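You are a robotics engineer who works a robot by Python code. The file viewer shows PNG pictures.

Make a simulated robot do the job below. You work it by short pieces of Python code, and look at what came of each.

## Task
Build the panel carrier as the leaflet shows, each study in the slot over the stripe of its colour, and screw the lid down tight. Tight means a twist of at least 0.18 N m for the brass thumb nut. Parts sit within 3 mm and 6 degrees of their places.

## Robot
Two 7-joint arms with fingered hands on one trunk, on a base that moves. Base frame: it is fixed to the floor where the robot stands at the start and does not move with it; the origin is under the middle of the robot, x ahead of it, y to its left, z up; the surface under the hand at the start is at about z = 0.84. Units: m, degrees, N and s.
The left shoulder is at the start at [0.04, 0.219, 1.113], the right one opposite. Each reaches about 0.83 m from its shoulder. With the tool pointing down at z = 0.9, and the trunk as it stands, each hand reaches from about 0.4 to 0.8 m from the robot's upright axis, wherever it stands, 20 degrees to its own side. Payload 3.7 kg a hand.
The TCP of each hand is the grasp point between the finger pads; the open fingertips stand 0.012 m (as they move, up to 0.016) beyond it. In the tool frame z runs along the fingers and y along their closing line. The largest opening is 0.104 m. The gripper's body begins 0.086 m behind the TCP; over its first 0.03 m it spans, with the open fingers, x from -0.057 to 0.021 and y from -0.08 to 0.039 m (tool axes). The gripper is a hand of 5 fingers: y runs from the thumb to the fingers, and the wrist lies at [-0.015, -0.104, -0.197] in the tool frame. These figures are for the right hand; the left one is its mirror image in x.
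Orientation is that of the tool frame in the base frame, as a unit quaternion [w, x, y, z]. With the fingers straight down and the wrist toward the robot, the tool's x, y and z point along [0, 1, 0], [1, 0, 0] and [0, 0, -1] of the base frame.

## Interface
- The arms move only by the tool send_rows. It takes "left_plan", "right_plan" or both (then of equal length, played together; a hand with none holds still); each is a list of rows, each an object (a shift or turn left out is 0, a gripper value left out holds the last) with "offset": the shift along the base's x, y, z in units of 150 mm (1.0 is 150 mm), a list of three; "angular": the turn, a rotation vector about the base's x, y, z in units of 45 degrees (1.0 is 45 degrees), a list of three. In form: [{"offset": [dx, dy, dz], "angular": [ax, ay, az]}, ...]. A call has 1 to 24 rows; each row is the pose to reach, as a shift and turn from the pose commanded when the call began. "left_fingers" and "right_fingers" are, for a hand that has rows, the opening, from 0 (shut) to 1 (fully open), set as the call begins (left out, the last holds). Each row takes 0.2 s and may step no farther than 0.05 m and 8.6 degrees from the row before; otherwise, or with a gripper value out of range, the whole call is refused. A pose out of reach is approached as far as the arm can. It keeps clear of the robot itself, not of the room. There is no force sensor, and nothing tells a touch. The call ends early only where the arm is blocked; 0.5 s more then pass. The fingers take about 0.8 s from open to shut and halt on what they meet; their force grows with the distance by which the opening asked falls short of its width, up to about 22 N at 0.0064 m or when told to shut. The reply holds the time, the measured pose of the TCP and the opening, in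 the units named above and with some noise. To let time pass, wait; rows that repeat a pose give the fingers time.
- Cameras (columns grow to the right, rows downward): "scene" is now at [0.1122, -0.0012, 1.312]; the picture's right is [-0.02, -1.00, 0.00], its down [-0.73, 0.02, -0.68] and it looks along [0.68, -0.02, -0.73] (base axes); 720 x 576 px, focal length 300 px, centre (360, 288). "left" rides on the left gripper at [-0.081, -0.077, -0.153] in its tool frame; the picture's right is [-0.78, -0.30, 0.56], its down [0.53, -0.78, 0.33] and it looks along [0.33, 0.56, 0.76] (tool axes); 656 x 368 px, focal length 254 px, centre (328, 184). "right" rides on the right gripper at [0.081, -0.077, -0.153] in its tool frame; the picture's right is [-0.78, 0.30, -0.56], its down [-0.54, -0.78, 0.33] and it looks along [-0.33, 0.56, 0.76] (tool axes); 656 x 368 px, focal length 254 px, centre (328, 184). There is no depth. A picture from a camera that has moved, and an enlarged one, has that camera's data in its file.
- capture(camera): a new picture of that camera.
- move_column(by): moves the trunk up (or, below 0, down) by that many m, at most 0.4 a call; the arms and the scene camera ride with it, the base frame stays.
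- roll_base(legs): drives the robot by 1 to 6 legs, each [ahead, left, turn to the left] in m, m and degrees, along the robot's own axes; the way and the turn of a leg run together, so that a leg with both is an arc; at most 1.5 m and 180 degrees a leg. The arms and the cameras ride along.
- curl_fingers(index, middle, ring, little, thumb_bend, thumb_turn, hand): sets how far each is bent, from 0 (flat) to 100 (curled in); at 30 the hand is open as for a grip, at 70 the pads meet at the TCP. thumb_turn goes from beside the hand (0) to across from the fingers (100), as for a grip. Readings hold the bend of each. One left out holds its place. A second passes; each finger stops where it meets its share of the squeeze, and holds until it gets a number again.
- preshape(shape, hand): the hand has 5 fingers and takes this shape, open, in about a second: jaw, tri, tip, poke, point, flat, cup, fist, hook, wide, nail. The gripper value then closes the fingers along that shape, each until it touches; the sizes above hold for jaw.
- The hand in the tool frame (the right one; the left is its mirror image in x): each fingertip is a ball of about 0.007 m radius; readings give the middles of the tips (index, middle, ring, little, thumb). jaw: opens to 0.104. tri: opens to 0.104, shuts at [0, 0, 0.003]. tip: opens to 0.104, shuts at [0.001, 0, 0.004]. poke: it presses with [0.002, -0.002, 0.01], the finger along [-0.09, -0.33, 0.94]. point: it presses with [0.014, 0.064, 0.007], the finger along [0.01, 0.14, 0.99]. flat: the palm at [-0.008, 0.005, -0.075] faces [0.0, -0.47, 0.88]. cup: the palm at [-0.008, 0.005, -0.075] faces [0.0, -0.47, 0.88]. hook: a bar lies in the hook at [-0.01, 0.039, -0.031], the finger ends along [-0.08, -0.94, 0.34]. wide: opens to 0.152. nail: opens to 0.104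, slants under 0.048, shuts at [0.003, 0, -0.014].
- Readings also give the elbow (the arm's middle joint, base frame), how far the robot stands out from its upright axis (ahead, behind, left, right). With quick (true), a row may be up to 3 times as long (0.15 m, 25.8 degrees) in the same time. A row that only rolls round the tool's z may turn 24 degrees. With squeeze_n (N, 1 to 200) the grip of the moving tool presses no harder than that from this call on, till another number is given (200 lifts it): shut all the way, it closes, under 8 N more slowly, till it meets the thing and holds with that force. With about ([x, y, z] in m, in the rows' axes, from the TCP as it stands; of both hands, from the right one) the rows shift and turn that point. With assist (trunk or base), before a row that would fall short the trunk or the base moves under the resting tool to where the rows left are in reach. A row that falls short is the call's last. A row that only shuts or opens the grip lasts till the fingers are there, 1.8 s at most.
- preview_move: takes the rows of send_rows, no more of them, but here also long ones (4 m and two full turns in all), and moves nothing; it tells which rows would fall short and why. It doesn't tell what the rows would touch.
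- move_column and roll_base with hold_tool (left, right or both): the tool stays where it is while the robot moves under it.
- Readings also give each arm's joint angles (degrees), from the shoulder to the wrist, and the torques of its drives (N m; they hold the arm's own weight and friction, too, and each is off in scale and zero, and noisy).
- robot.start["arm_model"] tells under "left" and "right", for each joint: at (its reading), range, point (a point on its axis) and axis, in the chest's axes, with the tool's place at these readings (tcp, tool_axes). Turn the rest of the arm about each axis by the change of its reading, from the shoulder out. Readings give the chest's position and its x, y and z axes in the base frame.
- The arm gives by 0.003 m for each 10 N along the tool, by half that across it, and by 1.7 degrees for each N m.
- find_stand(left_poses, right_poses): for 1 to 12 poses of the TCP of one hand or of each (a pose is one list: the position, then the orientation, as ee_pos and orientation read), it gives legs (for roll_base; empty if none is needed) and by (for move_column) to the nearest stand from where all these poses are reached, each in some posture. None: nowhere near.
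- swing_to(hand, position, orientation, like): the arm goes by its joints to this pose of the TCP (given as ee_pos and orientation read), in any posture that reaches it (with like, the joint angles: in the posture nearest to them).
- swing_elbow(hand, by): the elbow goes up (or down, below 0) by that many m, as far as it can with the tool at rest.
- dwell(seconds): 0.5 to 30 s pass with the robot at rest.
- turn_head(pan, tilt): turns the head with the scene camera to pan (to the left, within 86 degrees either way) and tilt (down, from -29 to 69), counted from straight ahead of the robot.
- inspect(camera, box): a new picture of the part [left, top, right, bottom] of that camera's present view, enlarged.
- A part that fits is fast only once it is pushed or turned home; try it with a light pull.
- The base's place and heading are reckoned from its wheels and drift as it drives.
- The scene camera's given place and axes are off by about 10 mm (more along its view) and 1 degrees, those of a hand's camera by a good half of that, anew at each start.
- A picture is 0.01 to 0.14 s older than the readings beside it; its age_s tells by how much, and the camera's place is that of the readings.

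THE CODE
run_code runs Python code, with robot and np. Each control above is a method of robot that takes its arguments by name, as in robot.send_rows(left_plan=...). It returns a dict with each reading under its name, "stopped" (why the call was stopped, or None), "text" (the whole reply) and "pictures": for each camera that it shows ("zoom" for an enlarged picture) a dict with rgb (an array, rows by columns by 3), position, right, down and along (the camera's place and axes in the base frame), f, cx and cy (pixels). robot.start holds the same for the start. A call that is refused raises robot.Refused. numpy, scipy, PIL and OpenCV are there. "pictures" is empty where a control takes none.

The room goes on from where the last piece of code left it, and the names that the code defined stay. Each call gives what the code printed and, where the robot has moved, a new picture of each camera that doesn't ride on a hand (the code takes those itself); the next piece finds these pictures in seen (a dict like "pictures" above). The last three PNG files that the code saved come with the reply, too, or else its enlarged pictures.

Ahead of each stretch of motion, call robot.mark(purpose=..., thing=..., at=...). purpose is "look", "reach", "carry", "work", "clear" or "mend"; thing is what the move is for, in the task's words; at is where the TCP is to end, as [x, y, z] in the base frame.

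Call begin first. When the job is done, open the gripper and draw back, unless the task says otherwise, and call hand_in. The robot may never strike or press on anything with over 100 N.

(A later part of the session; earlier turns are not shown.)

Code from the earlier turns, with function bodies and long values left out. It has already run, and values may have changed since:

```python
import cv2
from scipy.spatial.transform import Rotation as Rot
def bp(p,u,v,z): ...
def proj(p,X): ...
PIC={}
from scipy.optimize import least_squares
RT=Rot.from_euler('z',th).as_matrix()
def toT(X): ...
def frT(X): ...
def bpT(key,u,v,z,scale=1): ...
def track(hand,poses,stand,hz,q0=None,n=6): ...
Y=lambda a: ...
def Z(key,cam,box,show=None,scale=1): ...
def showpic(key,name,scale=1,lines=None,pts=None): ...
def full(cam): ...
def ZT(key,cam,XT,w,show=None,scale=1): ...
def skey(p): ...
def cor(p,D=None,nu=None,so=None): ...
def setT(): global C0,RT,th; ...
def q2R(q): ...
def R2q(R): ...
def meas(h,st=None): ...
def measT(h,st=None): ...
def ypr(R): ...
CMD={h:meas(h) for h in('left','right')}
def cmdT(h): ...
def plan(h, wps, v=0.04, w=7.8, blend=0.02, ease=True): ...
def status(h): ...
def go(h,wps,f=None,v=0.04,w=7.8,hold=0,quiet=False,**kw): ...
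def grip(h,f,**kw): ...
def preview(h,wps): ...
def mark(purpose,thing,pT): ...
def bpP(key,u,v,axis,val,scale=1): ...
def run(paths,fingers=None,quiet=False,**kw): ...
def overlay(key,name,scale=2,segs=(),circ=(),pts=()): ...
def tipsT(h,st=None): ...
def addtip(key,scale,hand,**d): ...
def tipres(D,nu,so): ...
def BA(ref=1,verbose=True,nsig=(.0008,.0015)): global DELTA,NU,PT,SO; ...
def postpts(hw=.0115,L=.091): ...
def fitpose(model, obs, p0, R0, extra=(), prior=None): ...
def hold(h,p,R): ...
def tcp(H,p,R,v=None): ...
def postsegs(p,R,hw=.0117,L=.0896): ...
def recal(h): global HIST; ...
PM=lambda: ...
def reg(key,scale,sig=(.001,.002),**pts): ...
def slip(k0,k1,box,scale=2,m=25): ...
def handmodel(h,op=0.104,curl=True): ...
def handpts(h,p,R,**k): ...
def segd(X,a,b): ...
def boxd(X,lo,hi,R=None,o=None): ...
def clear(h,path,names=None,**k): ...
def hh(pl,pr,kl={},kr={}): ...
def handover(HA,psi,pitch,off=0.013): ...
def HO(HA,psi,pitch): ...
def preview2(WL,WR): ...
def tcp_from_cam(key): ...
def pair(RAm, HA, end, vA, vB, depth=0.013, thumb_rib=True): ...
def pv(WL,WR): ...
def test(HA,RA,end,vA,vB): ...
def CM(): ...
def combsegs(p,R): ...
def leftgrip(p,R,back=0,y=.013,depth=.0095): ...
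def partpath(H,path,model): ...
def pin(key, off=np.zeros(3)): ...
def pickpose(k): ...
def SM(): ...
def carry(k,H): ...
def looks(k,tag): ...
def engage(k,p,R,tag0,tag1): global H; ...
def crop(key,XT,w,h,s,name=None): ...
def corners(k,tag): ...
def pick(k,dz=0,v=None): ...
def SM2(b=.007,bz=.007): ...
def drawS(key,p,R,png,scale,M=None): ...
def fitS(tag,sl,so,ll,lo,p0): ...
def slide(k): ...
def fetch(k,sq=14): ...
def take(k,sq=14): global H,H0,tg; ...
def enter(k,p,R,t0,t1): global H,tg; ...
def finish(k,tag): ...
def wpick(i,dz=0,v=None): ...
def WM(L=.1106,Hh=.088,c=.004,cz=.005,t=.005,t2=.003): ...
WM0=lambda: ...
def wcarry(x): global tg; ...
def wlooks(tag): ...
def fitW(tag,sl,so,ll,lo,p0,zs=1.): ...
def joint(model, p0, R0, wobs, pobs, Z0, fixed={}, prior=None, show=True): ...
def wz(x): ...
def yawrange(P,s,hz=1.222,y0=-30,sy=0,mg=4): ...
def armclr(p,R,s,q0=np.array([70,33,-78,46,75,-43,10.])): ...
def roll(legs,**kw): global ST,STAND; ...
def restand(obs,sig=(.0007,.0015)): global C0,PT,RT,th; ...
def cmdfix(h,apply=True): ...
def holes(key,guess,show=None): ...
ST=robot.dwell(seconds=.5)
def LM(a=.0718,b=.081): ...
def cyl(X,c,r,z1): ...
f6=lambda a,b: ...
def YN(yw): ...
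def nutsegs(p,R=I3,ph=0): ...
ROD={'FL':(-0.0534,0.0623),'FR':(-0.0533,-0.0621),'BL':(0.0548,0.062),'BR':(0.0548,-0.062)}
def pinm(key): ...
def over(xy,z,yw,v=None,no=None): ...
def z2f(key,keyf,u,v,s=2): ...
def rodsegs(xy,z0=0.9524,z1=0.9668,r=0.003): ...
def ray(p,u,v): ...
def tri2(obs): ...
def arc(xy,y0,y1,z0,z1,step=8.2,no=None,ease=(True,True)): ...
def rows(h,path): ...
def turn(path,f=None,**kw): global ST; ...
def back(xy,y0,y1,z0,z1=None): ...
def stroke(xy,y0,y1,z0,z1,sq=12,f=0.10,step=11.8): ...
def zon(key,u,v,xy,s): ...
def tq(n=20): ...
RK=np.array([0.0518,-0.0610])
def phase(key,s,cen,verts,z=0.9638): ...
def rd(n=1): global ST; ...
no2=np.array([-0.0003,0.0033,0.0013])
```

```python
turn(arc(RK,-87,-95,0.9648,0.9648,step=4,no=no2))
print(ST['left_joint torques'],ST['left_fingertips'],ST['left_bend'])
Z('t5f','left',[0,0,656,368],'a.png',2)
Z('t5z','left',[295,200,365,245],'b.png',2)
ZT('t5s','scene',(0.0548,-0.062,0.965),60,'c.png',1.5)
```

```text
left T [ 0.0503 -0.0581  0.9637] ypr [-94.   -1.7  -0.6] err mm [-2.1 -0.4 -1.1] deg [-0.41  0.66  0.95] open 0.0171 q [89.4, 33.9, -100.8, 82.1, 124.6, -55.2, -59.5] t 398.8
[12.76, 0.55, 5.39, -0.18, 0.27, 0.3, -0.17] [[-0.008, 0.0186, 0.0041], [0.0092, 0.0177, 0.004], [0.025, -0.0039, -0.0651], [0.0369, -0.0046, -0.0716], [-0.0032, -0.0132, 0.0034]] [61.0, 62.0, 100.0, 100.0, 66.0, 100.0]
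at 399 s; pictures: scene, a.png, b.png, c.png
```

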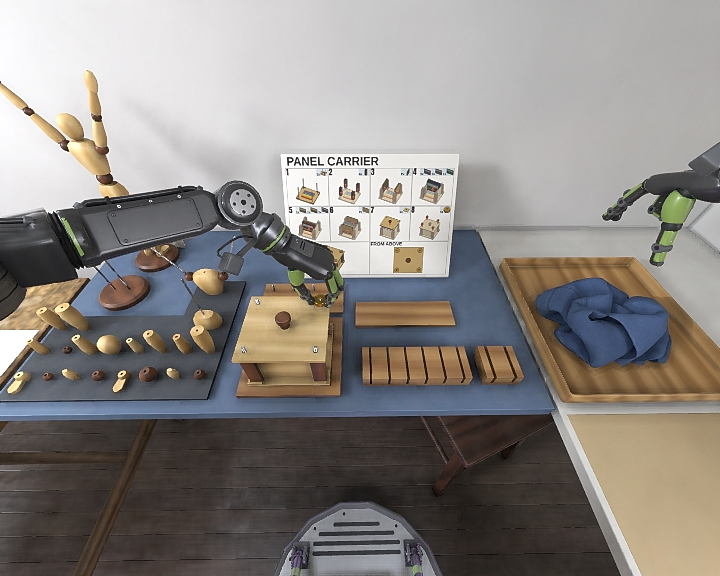

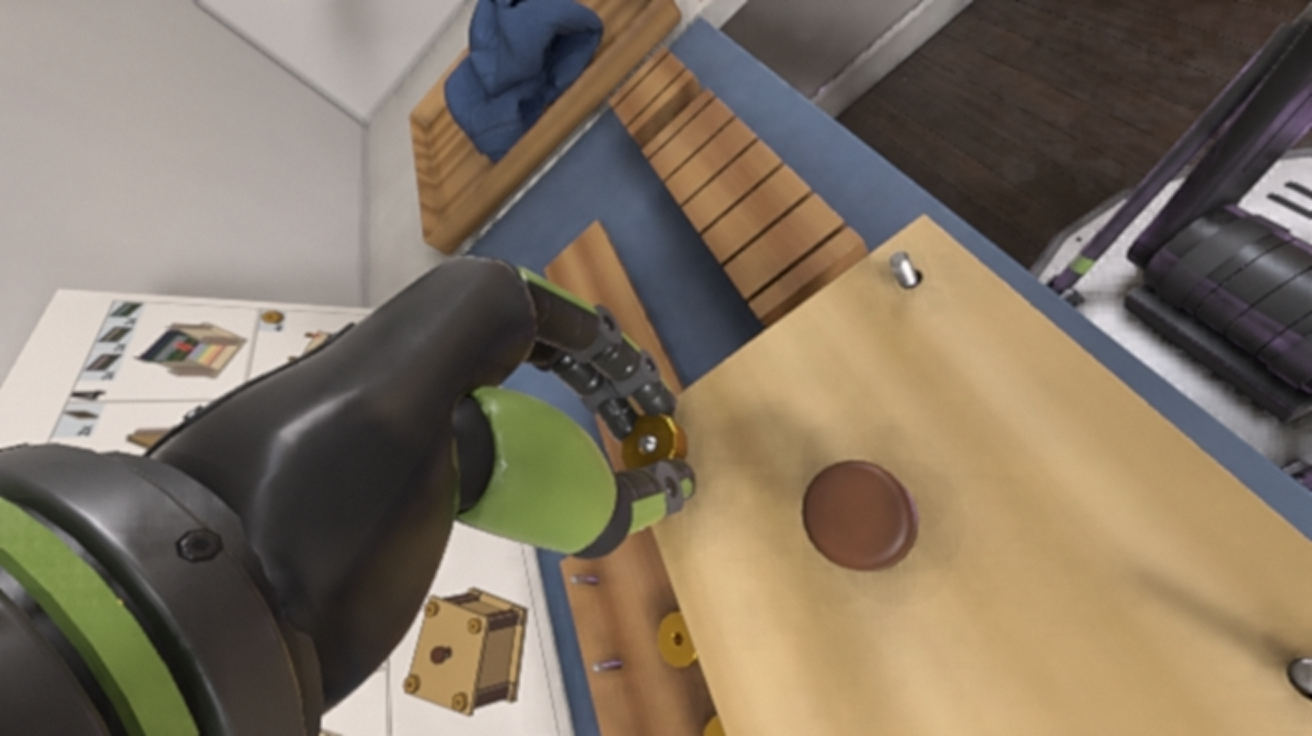

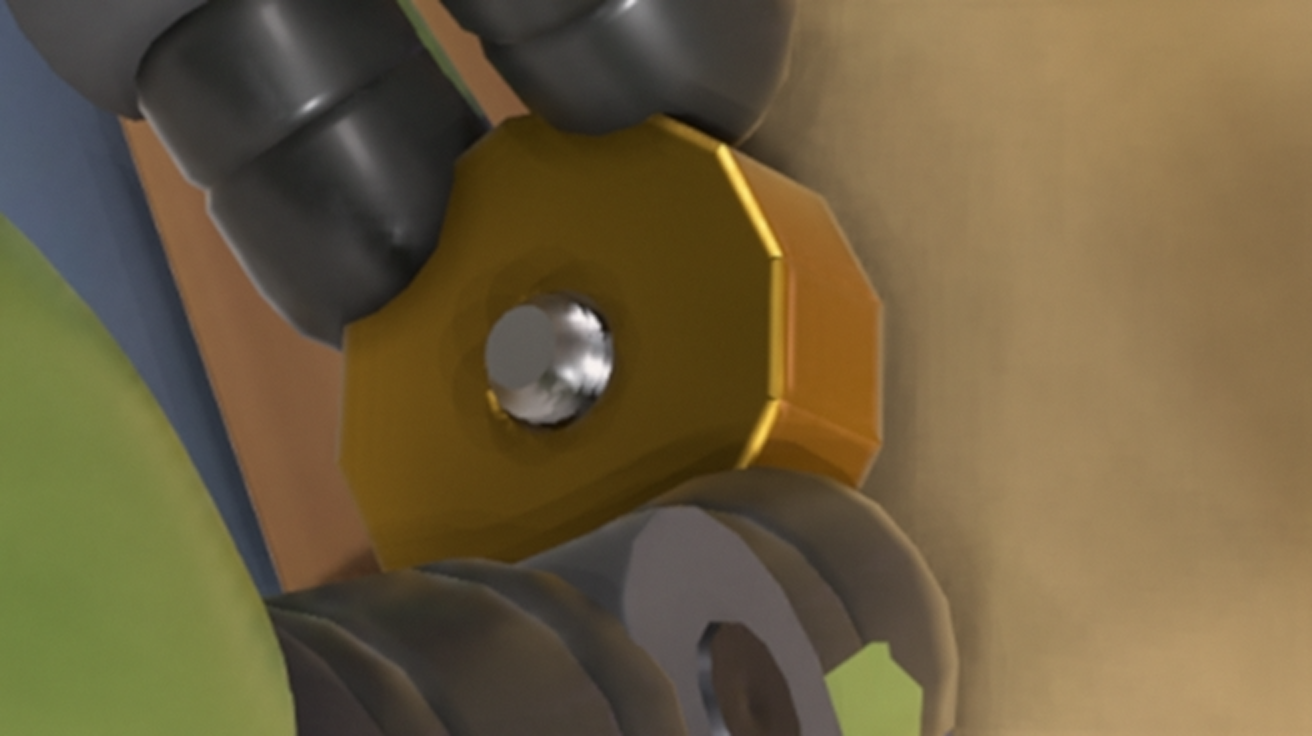

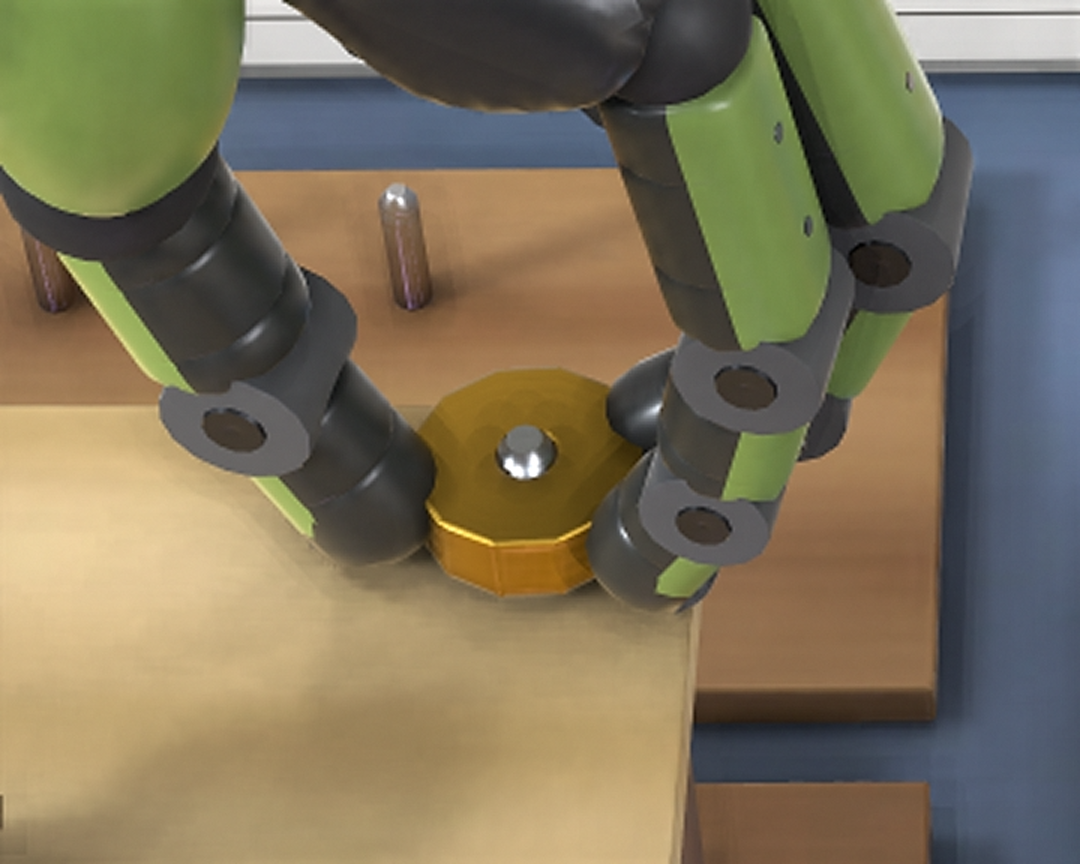

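```python
mark('clear','brass thumb nut',(0.052,-0.058,0.99))
turn([CMD['left']],f=0.33)
print(ST['left_joint torques'])
Z('t6f','left',[0,0,656,368],'a.png',2)
ZT('t6s','scene',(0.0548,-0.062,0.965),60,'c.png',1.5)
def spring(k0,k1):
    # rotation of the hand camera between two pictures, from features with rough depths
    a,b=PIC[k0],PIC[k1]
    g0=cv2.cvtColor(a['rgb'].astype('uint8'),cv2.COLOR_RGB2GRAY); g1=cv2.cvtColor(b['rgb'].astype('uint8'),cv2.COLOR_RGB2GRAY)
    m=np.full(g0.shape,255,'uint8'); cv2.fillPoly(m,[np.array([[0,215],[70,215],[225,118],[280,118],[365,190],[365,255],[300,290],[235,275],[170,368],[0,368]])],0)
    p0=cv2.goodFeaturesToTrack(g0,300,0.02,6,mask=m)
    p1,s,e=cv2.calcOpticalFlowPyrLK(g0,g1,p0,None,winSize=(15,15),maxLevel=2)
    p0=p0[s[:,0]==1,0]+.5;p1=p1[s[:,0]==1,0]+.5
    X=[]
    for u,v in p0:
        o,d=ray(a,u,v); t=None
        if d[2]<-.05:
            Y_=toT(o+d*(0.955-o[2])/d[2])
            if abs(Y_[0])<.075 and abs(Y_[1])<.085: t=(0.957-o[2])/d[2]
            else:
                t=(0.85-o[2])/d[2]; Y_=toT(o+d*t)
                if Y_[0]<-.16: t=(0.2-o[2])/d[2]
        else: t=1.
        dT=RT.T@d; oT=toT(o)
        if dT[0]>0 and (oT+dT*t)[0]>.27: t=(0.28-oT[0])/dT[0]
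        X.append(o+d*t)
    X=np.array(X)
    def f(x):
        R=Rot.from_rotvec(x[3:]*1e-3).as_matrix(); c=dict(a); c['position']=np.array(a['position'])+x[:3]*1e-3
        for k in('right','down','along'): c[k]=R@np.array(a[k])
        return (proj(c,X)-p1).ravel()
    s=least_squares(f,np.zeros(6),loss='soft_l1',f_scale=.15)
    rv=np.degrees(RT.T@s.x[3:]*1e-3); print(len(X),'rot deg',rv.round(3),'cam shift',(RT.T@s.x[:3]).round(2),'med res',np.median(np.abs(s.fun)).round(2),'=> twist',round(-rv[2]/1.7,3))
spring('t5f','t6f')
```

```text
left T [ 0.0507 -0.0587  0.9647] ypr [-94.8  -1.3  -0.6] err mm [-1.6 -1.  -0.1] deg [-0.08  0.59  0.14] open 0.0395 q [89.4, 33.7, -100.7, 81.8, 124.7, -55.6, -60.0] t 400.1
[12.69, 1.06, 5.0, -0.47, 0.1, 0.28, 0.06]
191 rot deg [ 0.145  0.04  -0.806] cam shift [1.08 0.19 0.41] med res 0.33 => twist 0.474
at 400 s; pictures: scene, a.png, c.png
```

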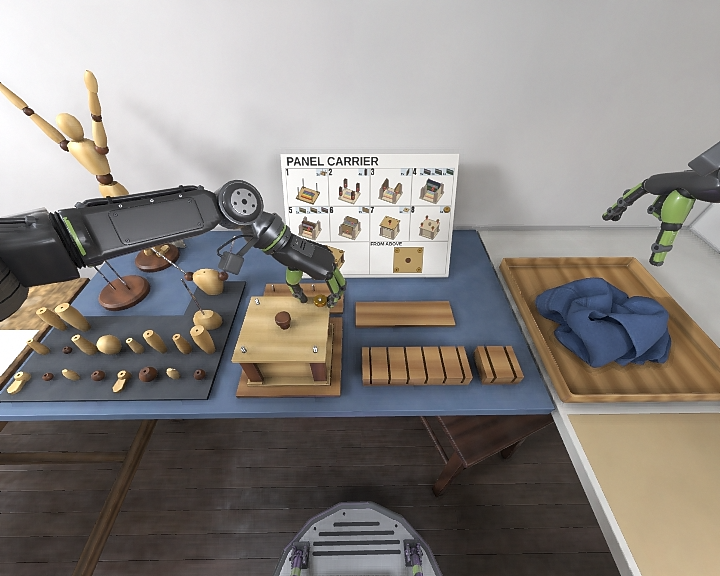

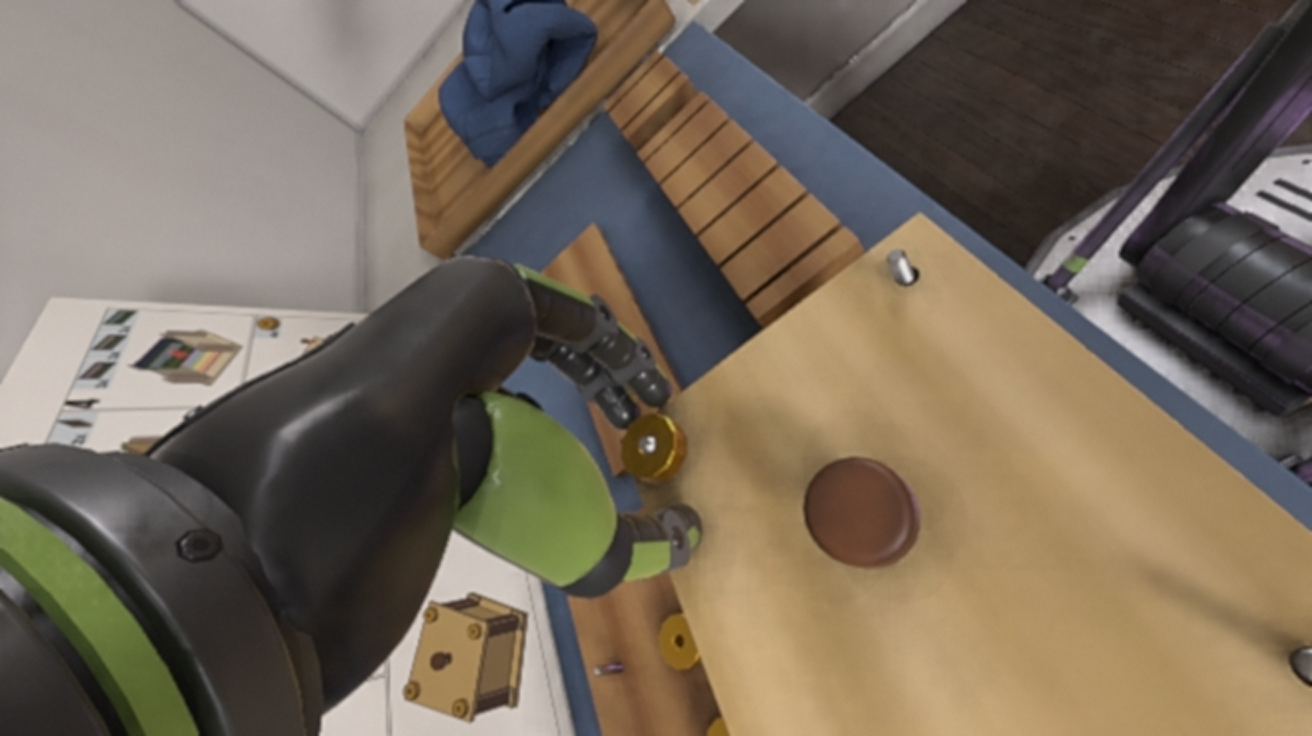

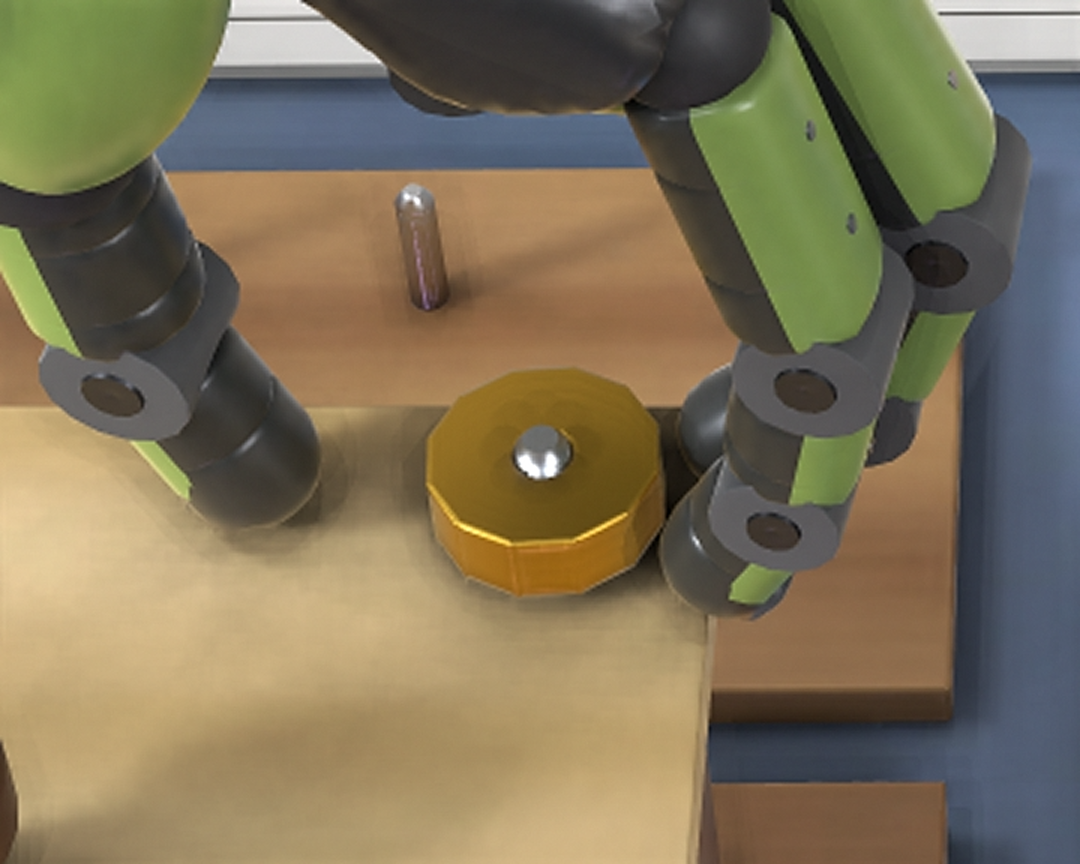

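```python
def nutfit(key,s,top,verts):
    # rod tip and top-face corners -> protrusion and phase
    X=bpT(key,*top,0.9668,s); C_=cor(PIC[key]); V=np.array(verts)/s
    def f(x):
        z=0.9668-x[0]*1e-3; out=[]
        for v in V:
            d=toT(bp(C_,v[0],v[1],z))-X; a=np.arctan2(d[1],d[0]); k=np.round((np.degrees(a)-x[1])/30); aa=np.radians(x[1]+30*k)
            out+=list((d[:2]-x[2]*1e-3*np.array([np.cos(aa),np.sin(aa)]))*1e3)
        return out
    best=min((least_squares(f,[2,ph,12.9]) for ph in(0,10,20)),key=lambda r:r.cost)
    return 'out %.2f mm phase %.1f R %.2f rms %.2f'%(best.x[0],best.x[1]%30,best.x[2],np.sqrt(np.mean(best.fun**2)))
print('m10z',nutfit('m10z',2,(608,383),[(724,127),(815,204),(846,335),(815,482),(497,641),(413,555),(390,428)]))
print('m12z',nutfit('m12z',2,(593,381),[(667,117),(776,161),(836,267),(835,414),(771,551),(441,601),(386,492),(390,354)]))
print('m13z',nutfit('m13z',2,(597,366),[(694,106),(797,163),(852,277),(843,424),(773,555),(541,645),(443,582),(396,462),(411,330)]))
print('m14z',nutfit('m14z',2,(567,366),[(708,121),(799,198),(832,328),(800,474),(476,639),(399,550),(372,423)]))
print('m15z',nutfit('m15z',2,(650,323),[(775,77),(873,138),(923,262),(906,406),(497,537),(477,458)]))
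print('x1z',nutfit('x1z',2,(587,362),[(651,113),(770,143),(858,240),(876,379),(822,522),(707,626),(526,156),(427,252),(371,385)]))
print('t0z',nutfit('t0z',2,(579,344),[(768,126),(838,228),(845,369),(790,511),(687,607),(566,633),(659,88),(397,347),(398,482)]))
```

```text
m10z out 0.15 mm phase 9.9 R 12.90 rms 0.09
m12z out 0.88 mm phase 29.0 R 12.88 rms 0.14
m13z out 1.66 mm phase 24.9 R 12.88 rms 0.10
m14z out 2.17 mm phase 14.8 R 13.02 rms 0.07
m15z out 3.39 mm phase 23.0 R 12.82 rms 0.62
x1z out 2.62 mm phase 2.8 R 12.82 rms 0.10
t0z out 2.74 mm phase 2.6 R 13.02 rms 0.08
at 400 s; pictures: none, as the robot has not moved
```

```python
for yw in(-92,-86,-82,-78,-74):
    W=[((0.056,-0.056,0.985),YN(-94),0.015),((0.125,-0.022,0.985),YN(yw),0.03),((0.130,-0.0174,0.95),YN(yw),0.03),((0.130,-0.0174,0.8615),YN(yw),0.025)]
    path=plan('left',W); print(yw,end=' '); clear('left',path[2:],names=['mrod','leaf','box','knob','tops','pegs','mann'],op=0.034)
print(pv(W,None))
```

```text
-92 {'mrod': (10, 7), 'leaf': (78, 7), 'box': (20, 0), 'knob': (50, 7), 'tops': (7, 0), 'pegs': (25, 7), 'mann': (94, 7)} of 8
-86 {'mrod': (17, 7), 'leaf': (77, 7), 'box': (20, 0), 'knob': (39, 7), 'tops': (8, 0), 'pegs': (25, 7), 'mann': (93, 7)} of 8
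-82 {'mrod': (22, 7), 'leaf': (76, 7), 'box': (20, 0), 'knob': (32, 7), 'tops': (8, 0), 'pegs': (25, 7), 'mann': (92, 7)} of 8
-78 {'mrod': (28, 7), 'leaf': (76, 7), 'box': (20, 0), 'knob': (26, 7), 'tops': (9, 0), 'pegs': (25, 7), 'mann': (92, 7)} of 8
-74 {'mrod': (34, 7), 'leaf': (76, 7), 'box': (20, 0), 'knob': (20, 7), 'tops': (9, 0), 'pegs': (24, 7), 'mann': (92, 7)} of 8
every row is in reach
at 400 s; pictures: scene
```

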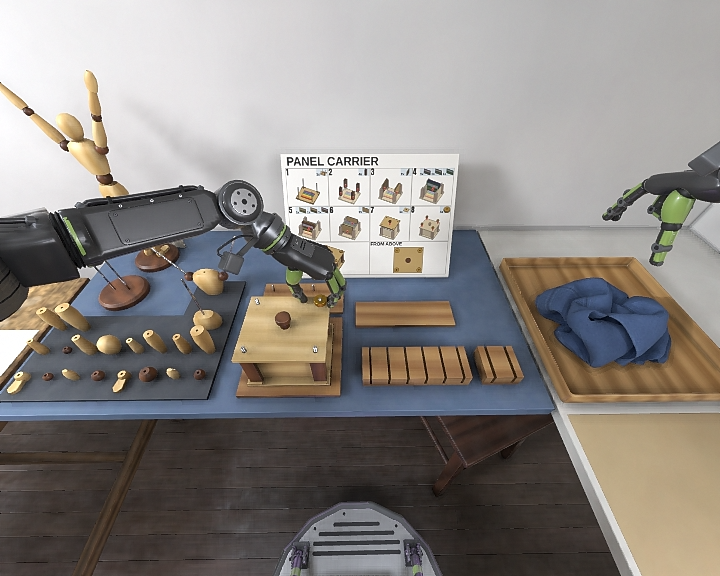

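```python
mark('reach','brass thumb nut',(0.130,-0.0174,0.8615))
W=[((0.054,-0.057,0.985),YN(-94),0.014),((0.100,-0.036,0.992),YN(-86),0.03),((0.127,-0.020,0.975),YN(-79),0.03),((0.130,-0.0174,0.94),YN(-79),0.03),((0.130,-0.0174,0.882),YN(-79),0.025)]
path=plan('left',W); clear('left',path[1:],names=['mrod','leaf','box','knob','tops','pegs','mann'],op=0.038)
go('left',W,f=0.33)
Z('p0','left',[230,160,430,272],'a.png',2)
Z('p0s','scene',[180,170,400,346],'b.png',1.5)
```

```text
{'mrod': (37, 7), 'leaf': (87, 7), 'box': (19, 0), 'knob': (41, 0), 'tops': (8, 0), 'pegs': (29, 7), 'mann': (105, 7)} of 8
left T [ 0.1288 -0.0191  0.8824] ypr [-79.   -1.3  -0.3] err mm [-1.2 -1.7  0.4] deg [-0.2   0.28 -0.04] open 0.0348 q [79.5, 28.3, -100.1, 59.6, 125.8, -50.1, -64.9] t 403.1
at 403 s; pictures: scene, a.png, b.png
```

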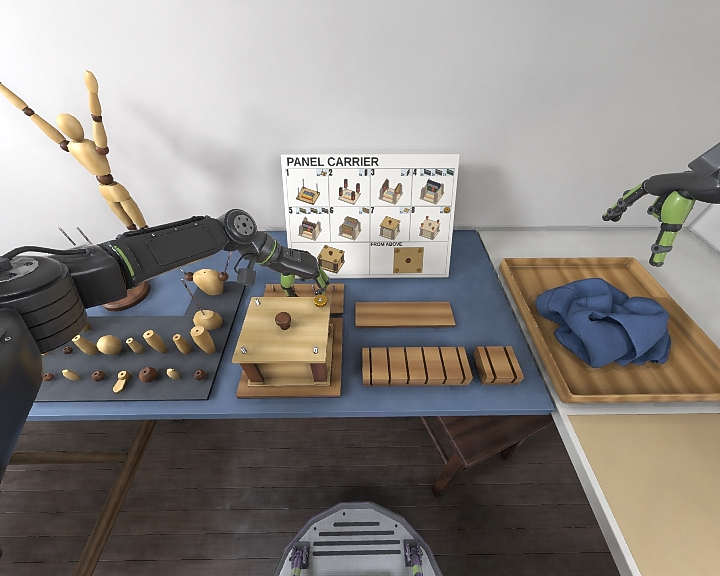

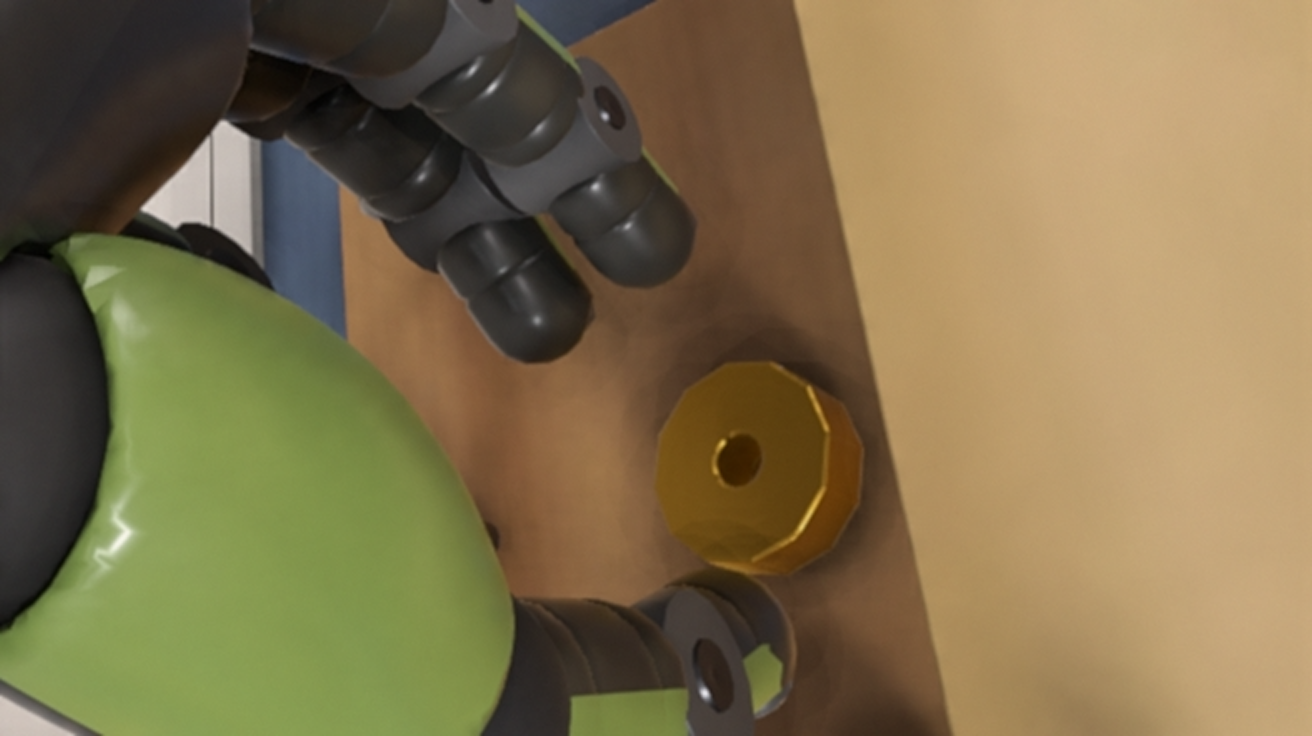

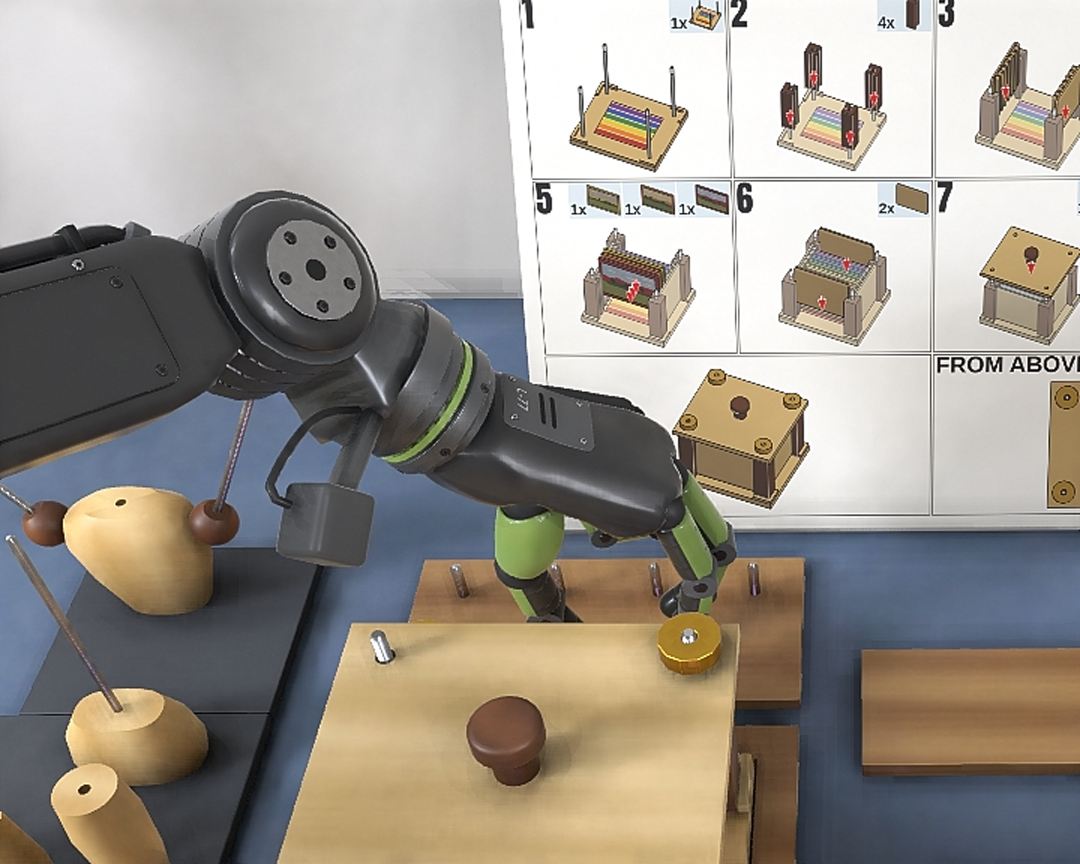

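```python
def intool(key,u,v,zt,s=2):
    p=PIC[key]; C_=cor(p); q,Rq=tcp_from_cam(key); o,d=ray(C_,u/s,v/s)
    dt=Rq.T@(RT.T@d); ct=Rq.T@(toT(o)-q); return ct+dt*(zt-ct[2])/dt[2]
def nutk(key,u,v,ztop,s=2):
    # nut centre in the commanded frame, from a hand picture taken at the present pose
    c,Rc=cmdT('left'); n=intool(key,u,v,c[2]-ztop,s); return c+Rc@n,n
X,n=nutk('p0',737,459,0.8601); print(X,n*1000, over(X[:2],0.8612,-79)[0])
```

```text
[ 0.1291 -0.0184  0.8601] [-1.1238  0.3564 21.9   ] (np.float64(0.13025252562159248), np.float64(-0.016727470407952277), 0.8612)
at 403 s; pictures: none, as the robot has not moved
```

```python
go('left',[((0.1302,-0.0170,0.8610),YN(-79),0.010)])
run({'left':[CMD['left']]*2},{'left':0.12},squeeze_n=14)
print(ST['left_fingertips'],ST['left_bend'])
Z('p1','left',[230,160,430,272],'a.png',2)
```

```text
left T [ 0.1314 -0.0171  0.8612] ypr [-78.8  -1.3  -0.2] err mm [ 1.2 -0.1  0.2] deg [-0.09  0.17  0.18] open 0.0348 q [76.6, 26.9, -99.0, 56.4, 125.6, -49.7, -67.4] t 404.1
left T [ 0.1313 -0.0174  0.8614] ypr [-79.   -1.3  -0.2] err mm [ 1.1 -0.4  0.4] deg [-0.09  0.16 -0.04] open 0.0219 q [76.7, 27.0, -99.0, 56.5, 125.6, -49.7, -67.4] t 405.2
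[[-0.0078, 0.0178, 0.0044], [0.0085, 0.0168, 0.0028], [0.0245, -0.0063, -0.0604], [0.0358, -0.008, -0.0679], [0.0006, -0.0165, 0.0018]] [61.0, 64.0, 99.0, 100.0, 62.0, 100.0]
at 405 s; pictures: scene, a.png
```

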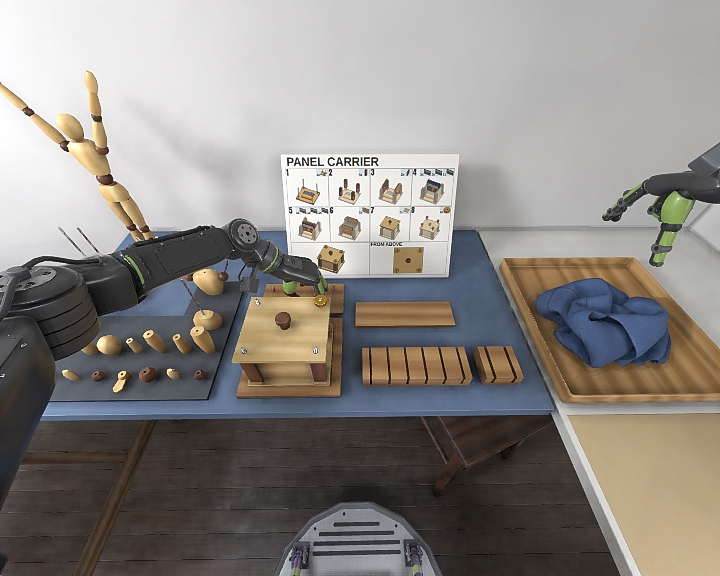

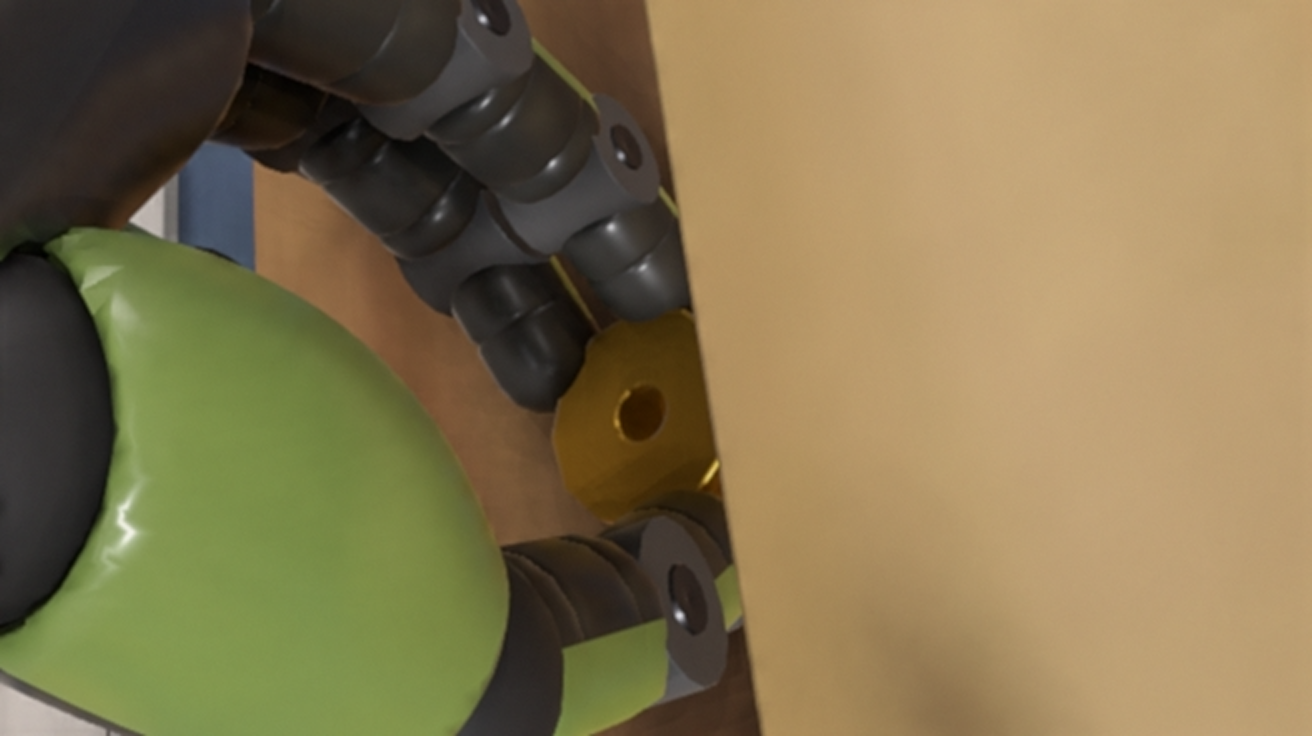

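```python
KO=np.array([-0.0026,0.0008])
RKS={k:np.array(v)+KO for k,v in ROD.items()}; print(RKS)
NO=intool('p1',639,412,0.0012); print(NO*1000)
R_=RKS['FL']
for y0 in(50,65,80):
  for y1 in(-190,-205,-220,-235):
    W=[((0.130,-0.017,0.97),YN(-79)),((0.10,0.0,1.008),YN(-60)),((0.0,0.04,1.01),YN(0)),over(R_,0.995,y0)]+[over(R_,0.965,a) for a in list(range(y0,y1,-20))+[y1]]
    print(y0,y1,len(W),pv(W,None)[:170])
clear('left',[(frT((R_[0],R_[1],0.9635)),RT@YN(a)) for a in range(80,-231,-10)],names=['mrod','leaf','knob','mann','rods'],op=0.045)
```

```text
{'FL': array([-0.056 ,  0.0631]), 'FR': array([-0.0559, -0.0613]), 'BL': array([0.0522, 0.0628]), 'BR': array([ 0.0522, -0.0612])}
[-1.0051  2.0301  1.2   ]
50 -190 17 every row is in reach
50 -205 18 every row is in reach
50 -220 19 every row is in reach
50 -235 20 every row is in reach
65 -190 18 every row is in reach
65 -205 19 every row is in reach
65 -220 20 every row is in reach
65 -235 20 every row is in reach
80 -190 19 every row is in reach
80 -205 20 every row is in reach
80 -220 20 every row is in reach
80 -235 21 every row is in reach
{'mrod': (130, 29), 'leaf': (268, 30), 'knob': (21, 31), 'mann': (63, 1), 'rods': (14, 29)} of 32
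at 405 s; pictures: scene
```

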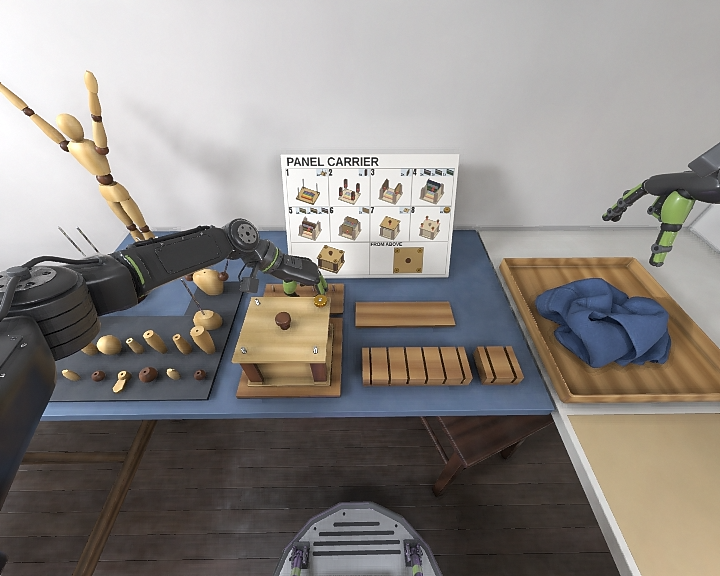

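```python
mark('carry','brass thumb nut',(R_[0],R_[1],0.967))
W=[((0.1302,-0.017,0.88),YN(-79),0.012),((0.130,-0.017,0.965),YN(-79),0.03),((0.11,-0.005,1.005),YN(-62),0.03),((0.03,0.03,1.012),YN(-15),0.03),((-0.04,0.058,1.008),YN(35)),over(R_,0.993,60)]
path=plan('left',W); print(len(path)); clear('left',path,names=['mrod','box','knob','tops','mann'],op=0.02)
go('left',W)
print(ST['left_fingertips'], ST["left joints allow a turn about the tool's z of"])
Z('p2','left',[230,160,430,272],'a.png',2)
Z('p2f','left',[0,0,656,368],'b.png',2)
ZT('p2s','scene',(-0.0534,0.0623,0.975),120,'c.png',1.5)
```

```text
24
{'mrod': (28, 0), 'box': (26, 0), 'knob': (26, 13), 'tops': (13, 23), 'mann': (89, 23)} of 24
left T [-0.0584  0.0614  0.9934] ypr [60.3 -1.3 -0.2] err mm [-0.5 -0.5  0.4] deg [-0.01 -0.21  0.34] open 0.0195 q [107.6, 32.4, -116.6, 127.7, 74.1, -101.9, 153.6] t 410.5
[[-0.0089, 0.017, 0.0031], [0.009, 0.0146, 0.0029], [0.0255, -0.0037, -0.0663], [0.0371, -0.006, -0.0707], [-0.0001, -0.0148, 0.0025]] [110.0, -20.0]
at 411 s; pictures: scene, a.png, b.png, c.png
```

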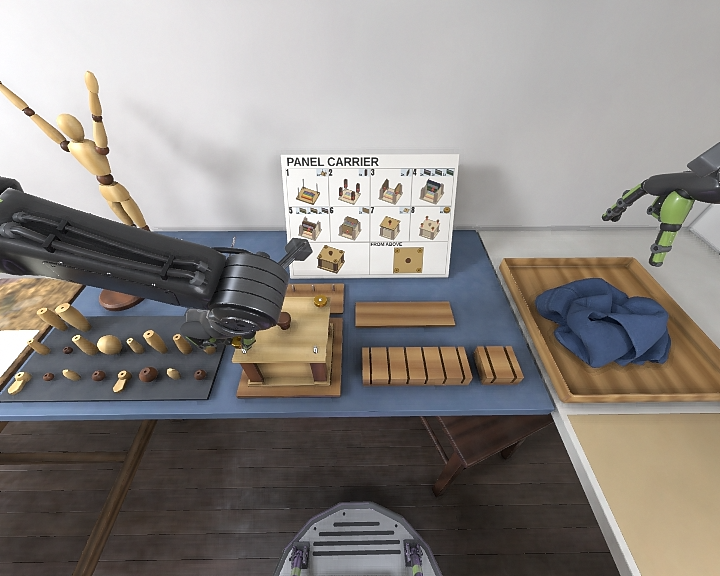

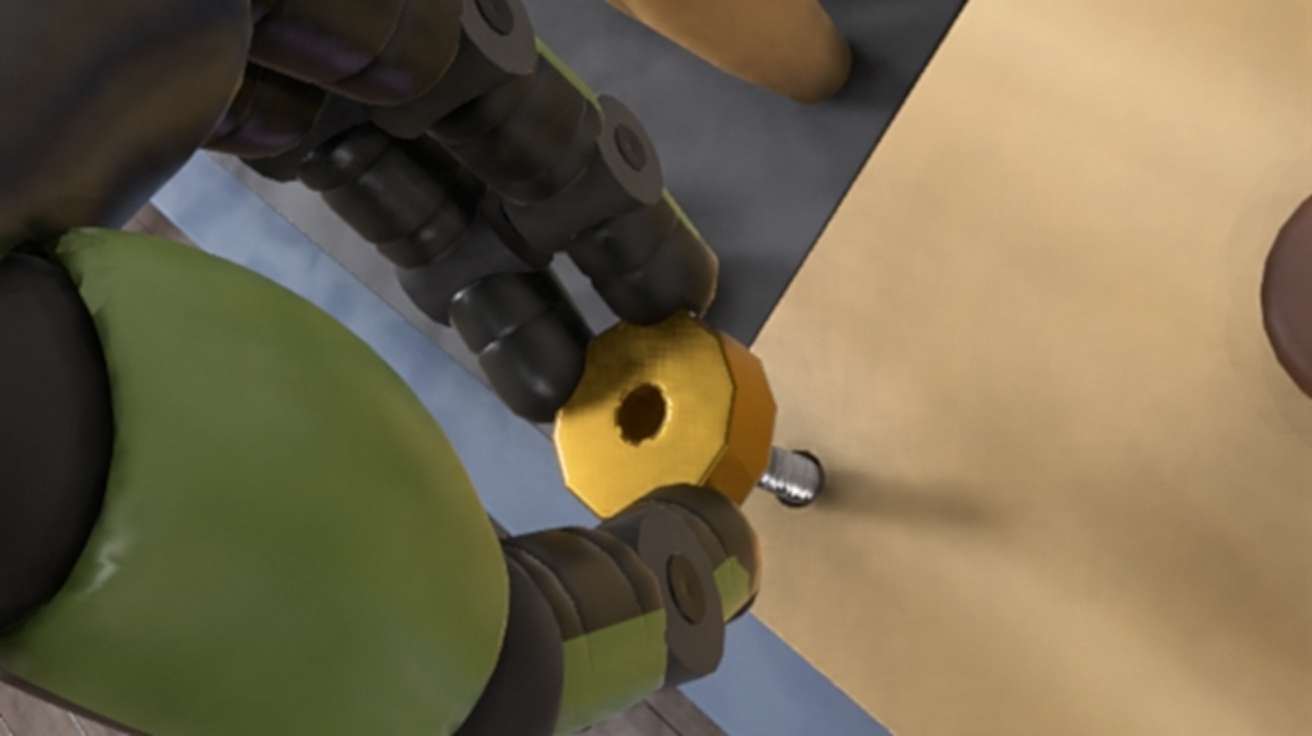

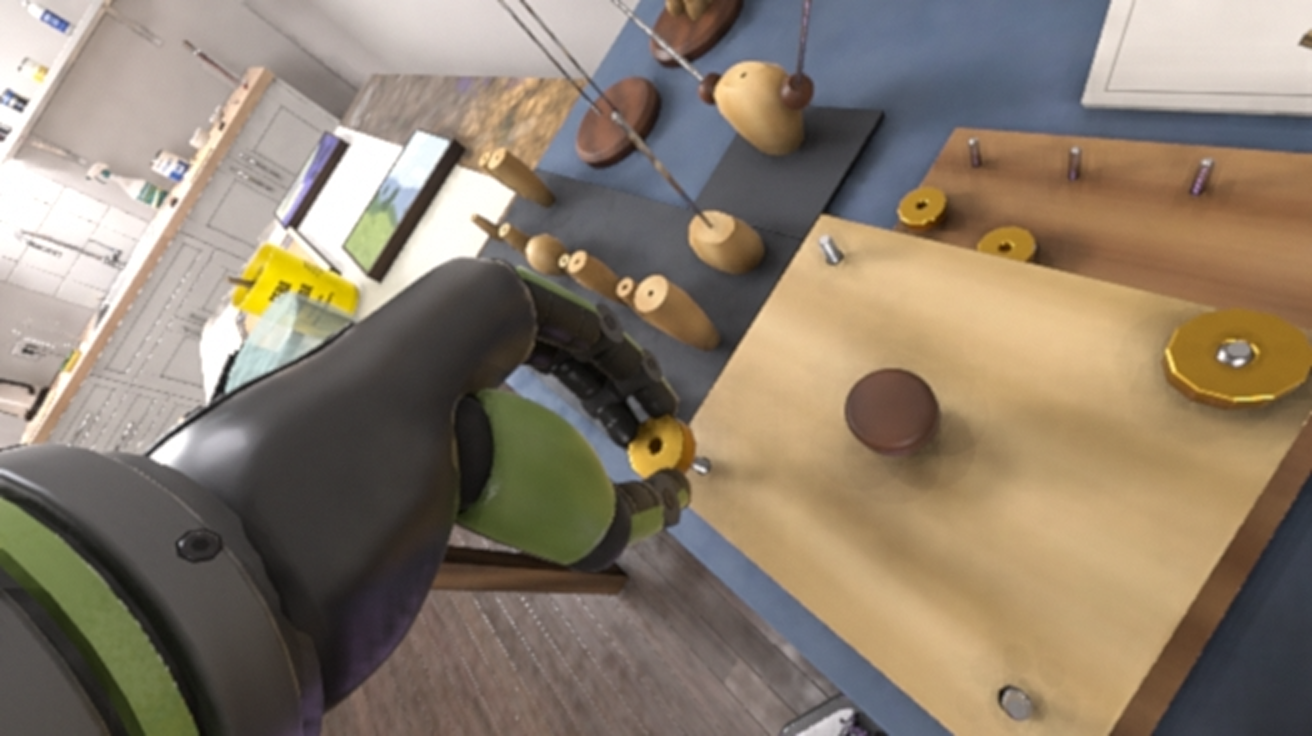

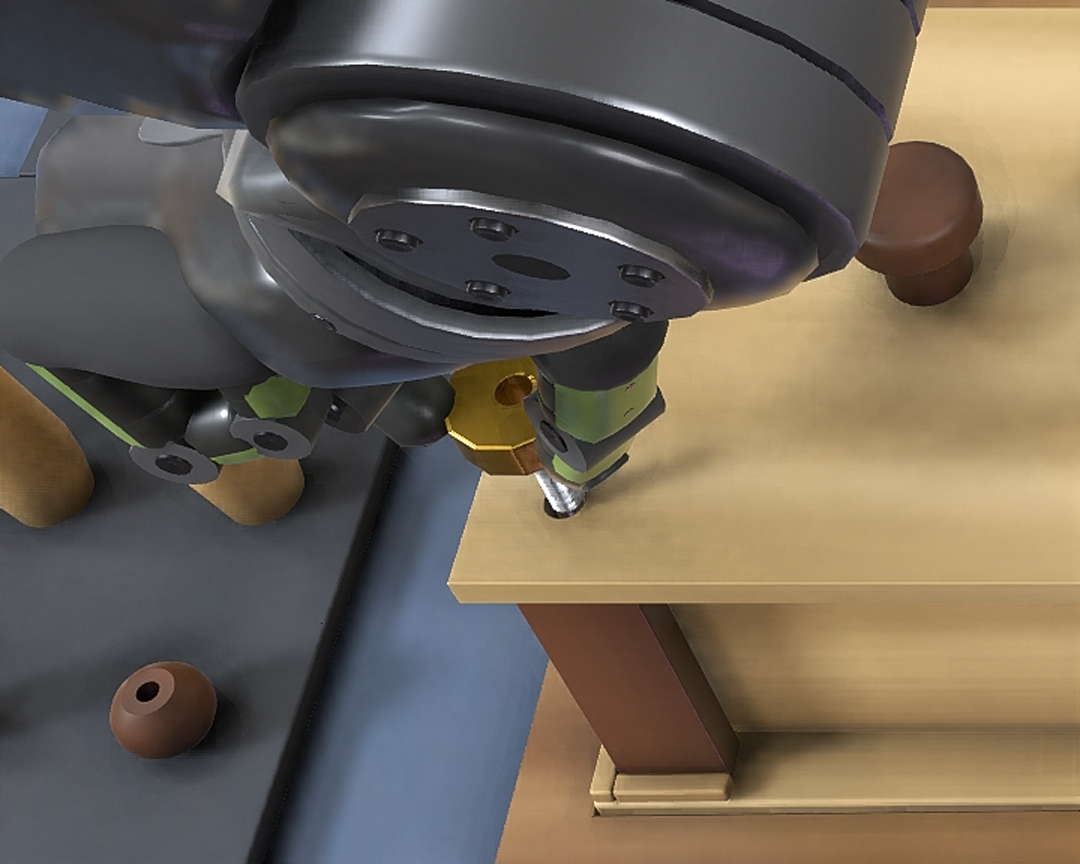

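```python
def offs(key,nut,base,zc,R):
    n=intool(key,*nut,0.0012); up=R.T@np.array([0,0,1.])
    # rod base: intersect with the lid plane
    p=PIC[key]; C_=cor(p); q,Rq=tcp_from_cam(key); o,d=ray(C_,base[0]/2,base[1]/2)
    dT=R@(Rq.T@(RT.T@d)); cT=R@(Rq.T@(toT(o)-q)); b=cT+dT*((0.9524-zc)-cT[2])/dT[2]
    return ((R@n-b)*1000).round(2), (n*1000).round(2)
print('first nut',offs('m4',(646,419),(806,503),0.994,YN(55)))
print('now',offs('p2',(641,412),(799,480),0.993,YN(60)))
reg('p2f',2,tBL=(823,240),tBR=(1240,350),tFR=(1018,705))
print(bpT('p2',799,480,0.9524,2))
B=bpT('p2s',565,503,0.9524,1.5); print('scene rod base',B)
print(tri2([('p2',641,412,2),('p2s',517,390,1.5)]))
overlay('p2','a.png',2,segs=rodsegs(ROD['FL']))
overlay('p2s','b.png',1.5,segs=rodsegs(B[:2]))
```

```text
first nut (array([ 2.33, -0.54, 40.42]), array([-1.56,  0.77,  1.2 ]))
now (array([ 0.6 , -1.36, 39.44]), array([-1.25,  1.89,  1.2 ]))
reg p2f [ 0.7 -1.4 -0.9 -0.2  0.6 -1.1] res [ 0.6 -0.  -0.4 -1.1  0.2  0.5]
[-0.0541  0.063   0.9524]
scene rod base [-0.0559  0.064   0.9524]
(array([-0.054 ,  0.0629,  0.99  ]), [0.16, 0.16])
at 411 s; pictures: a.png, b.png
```

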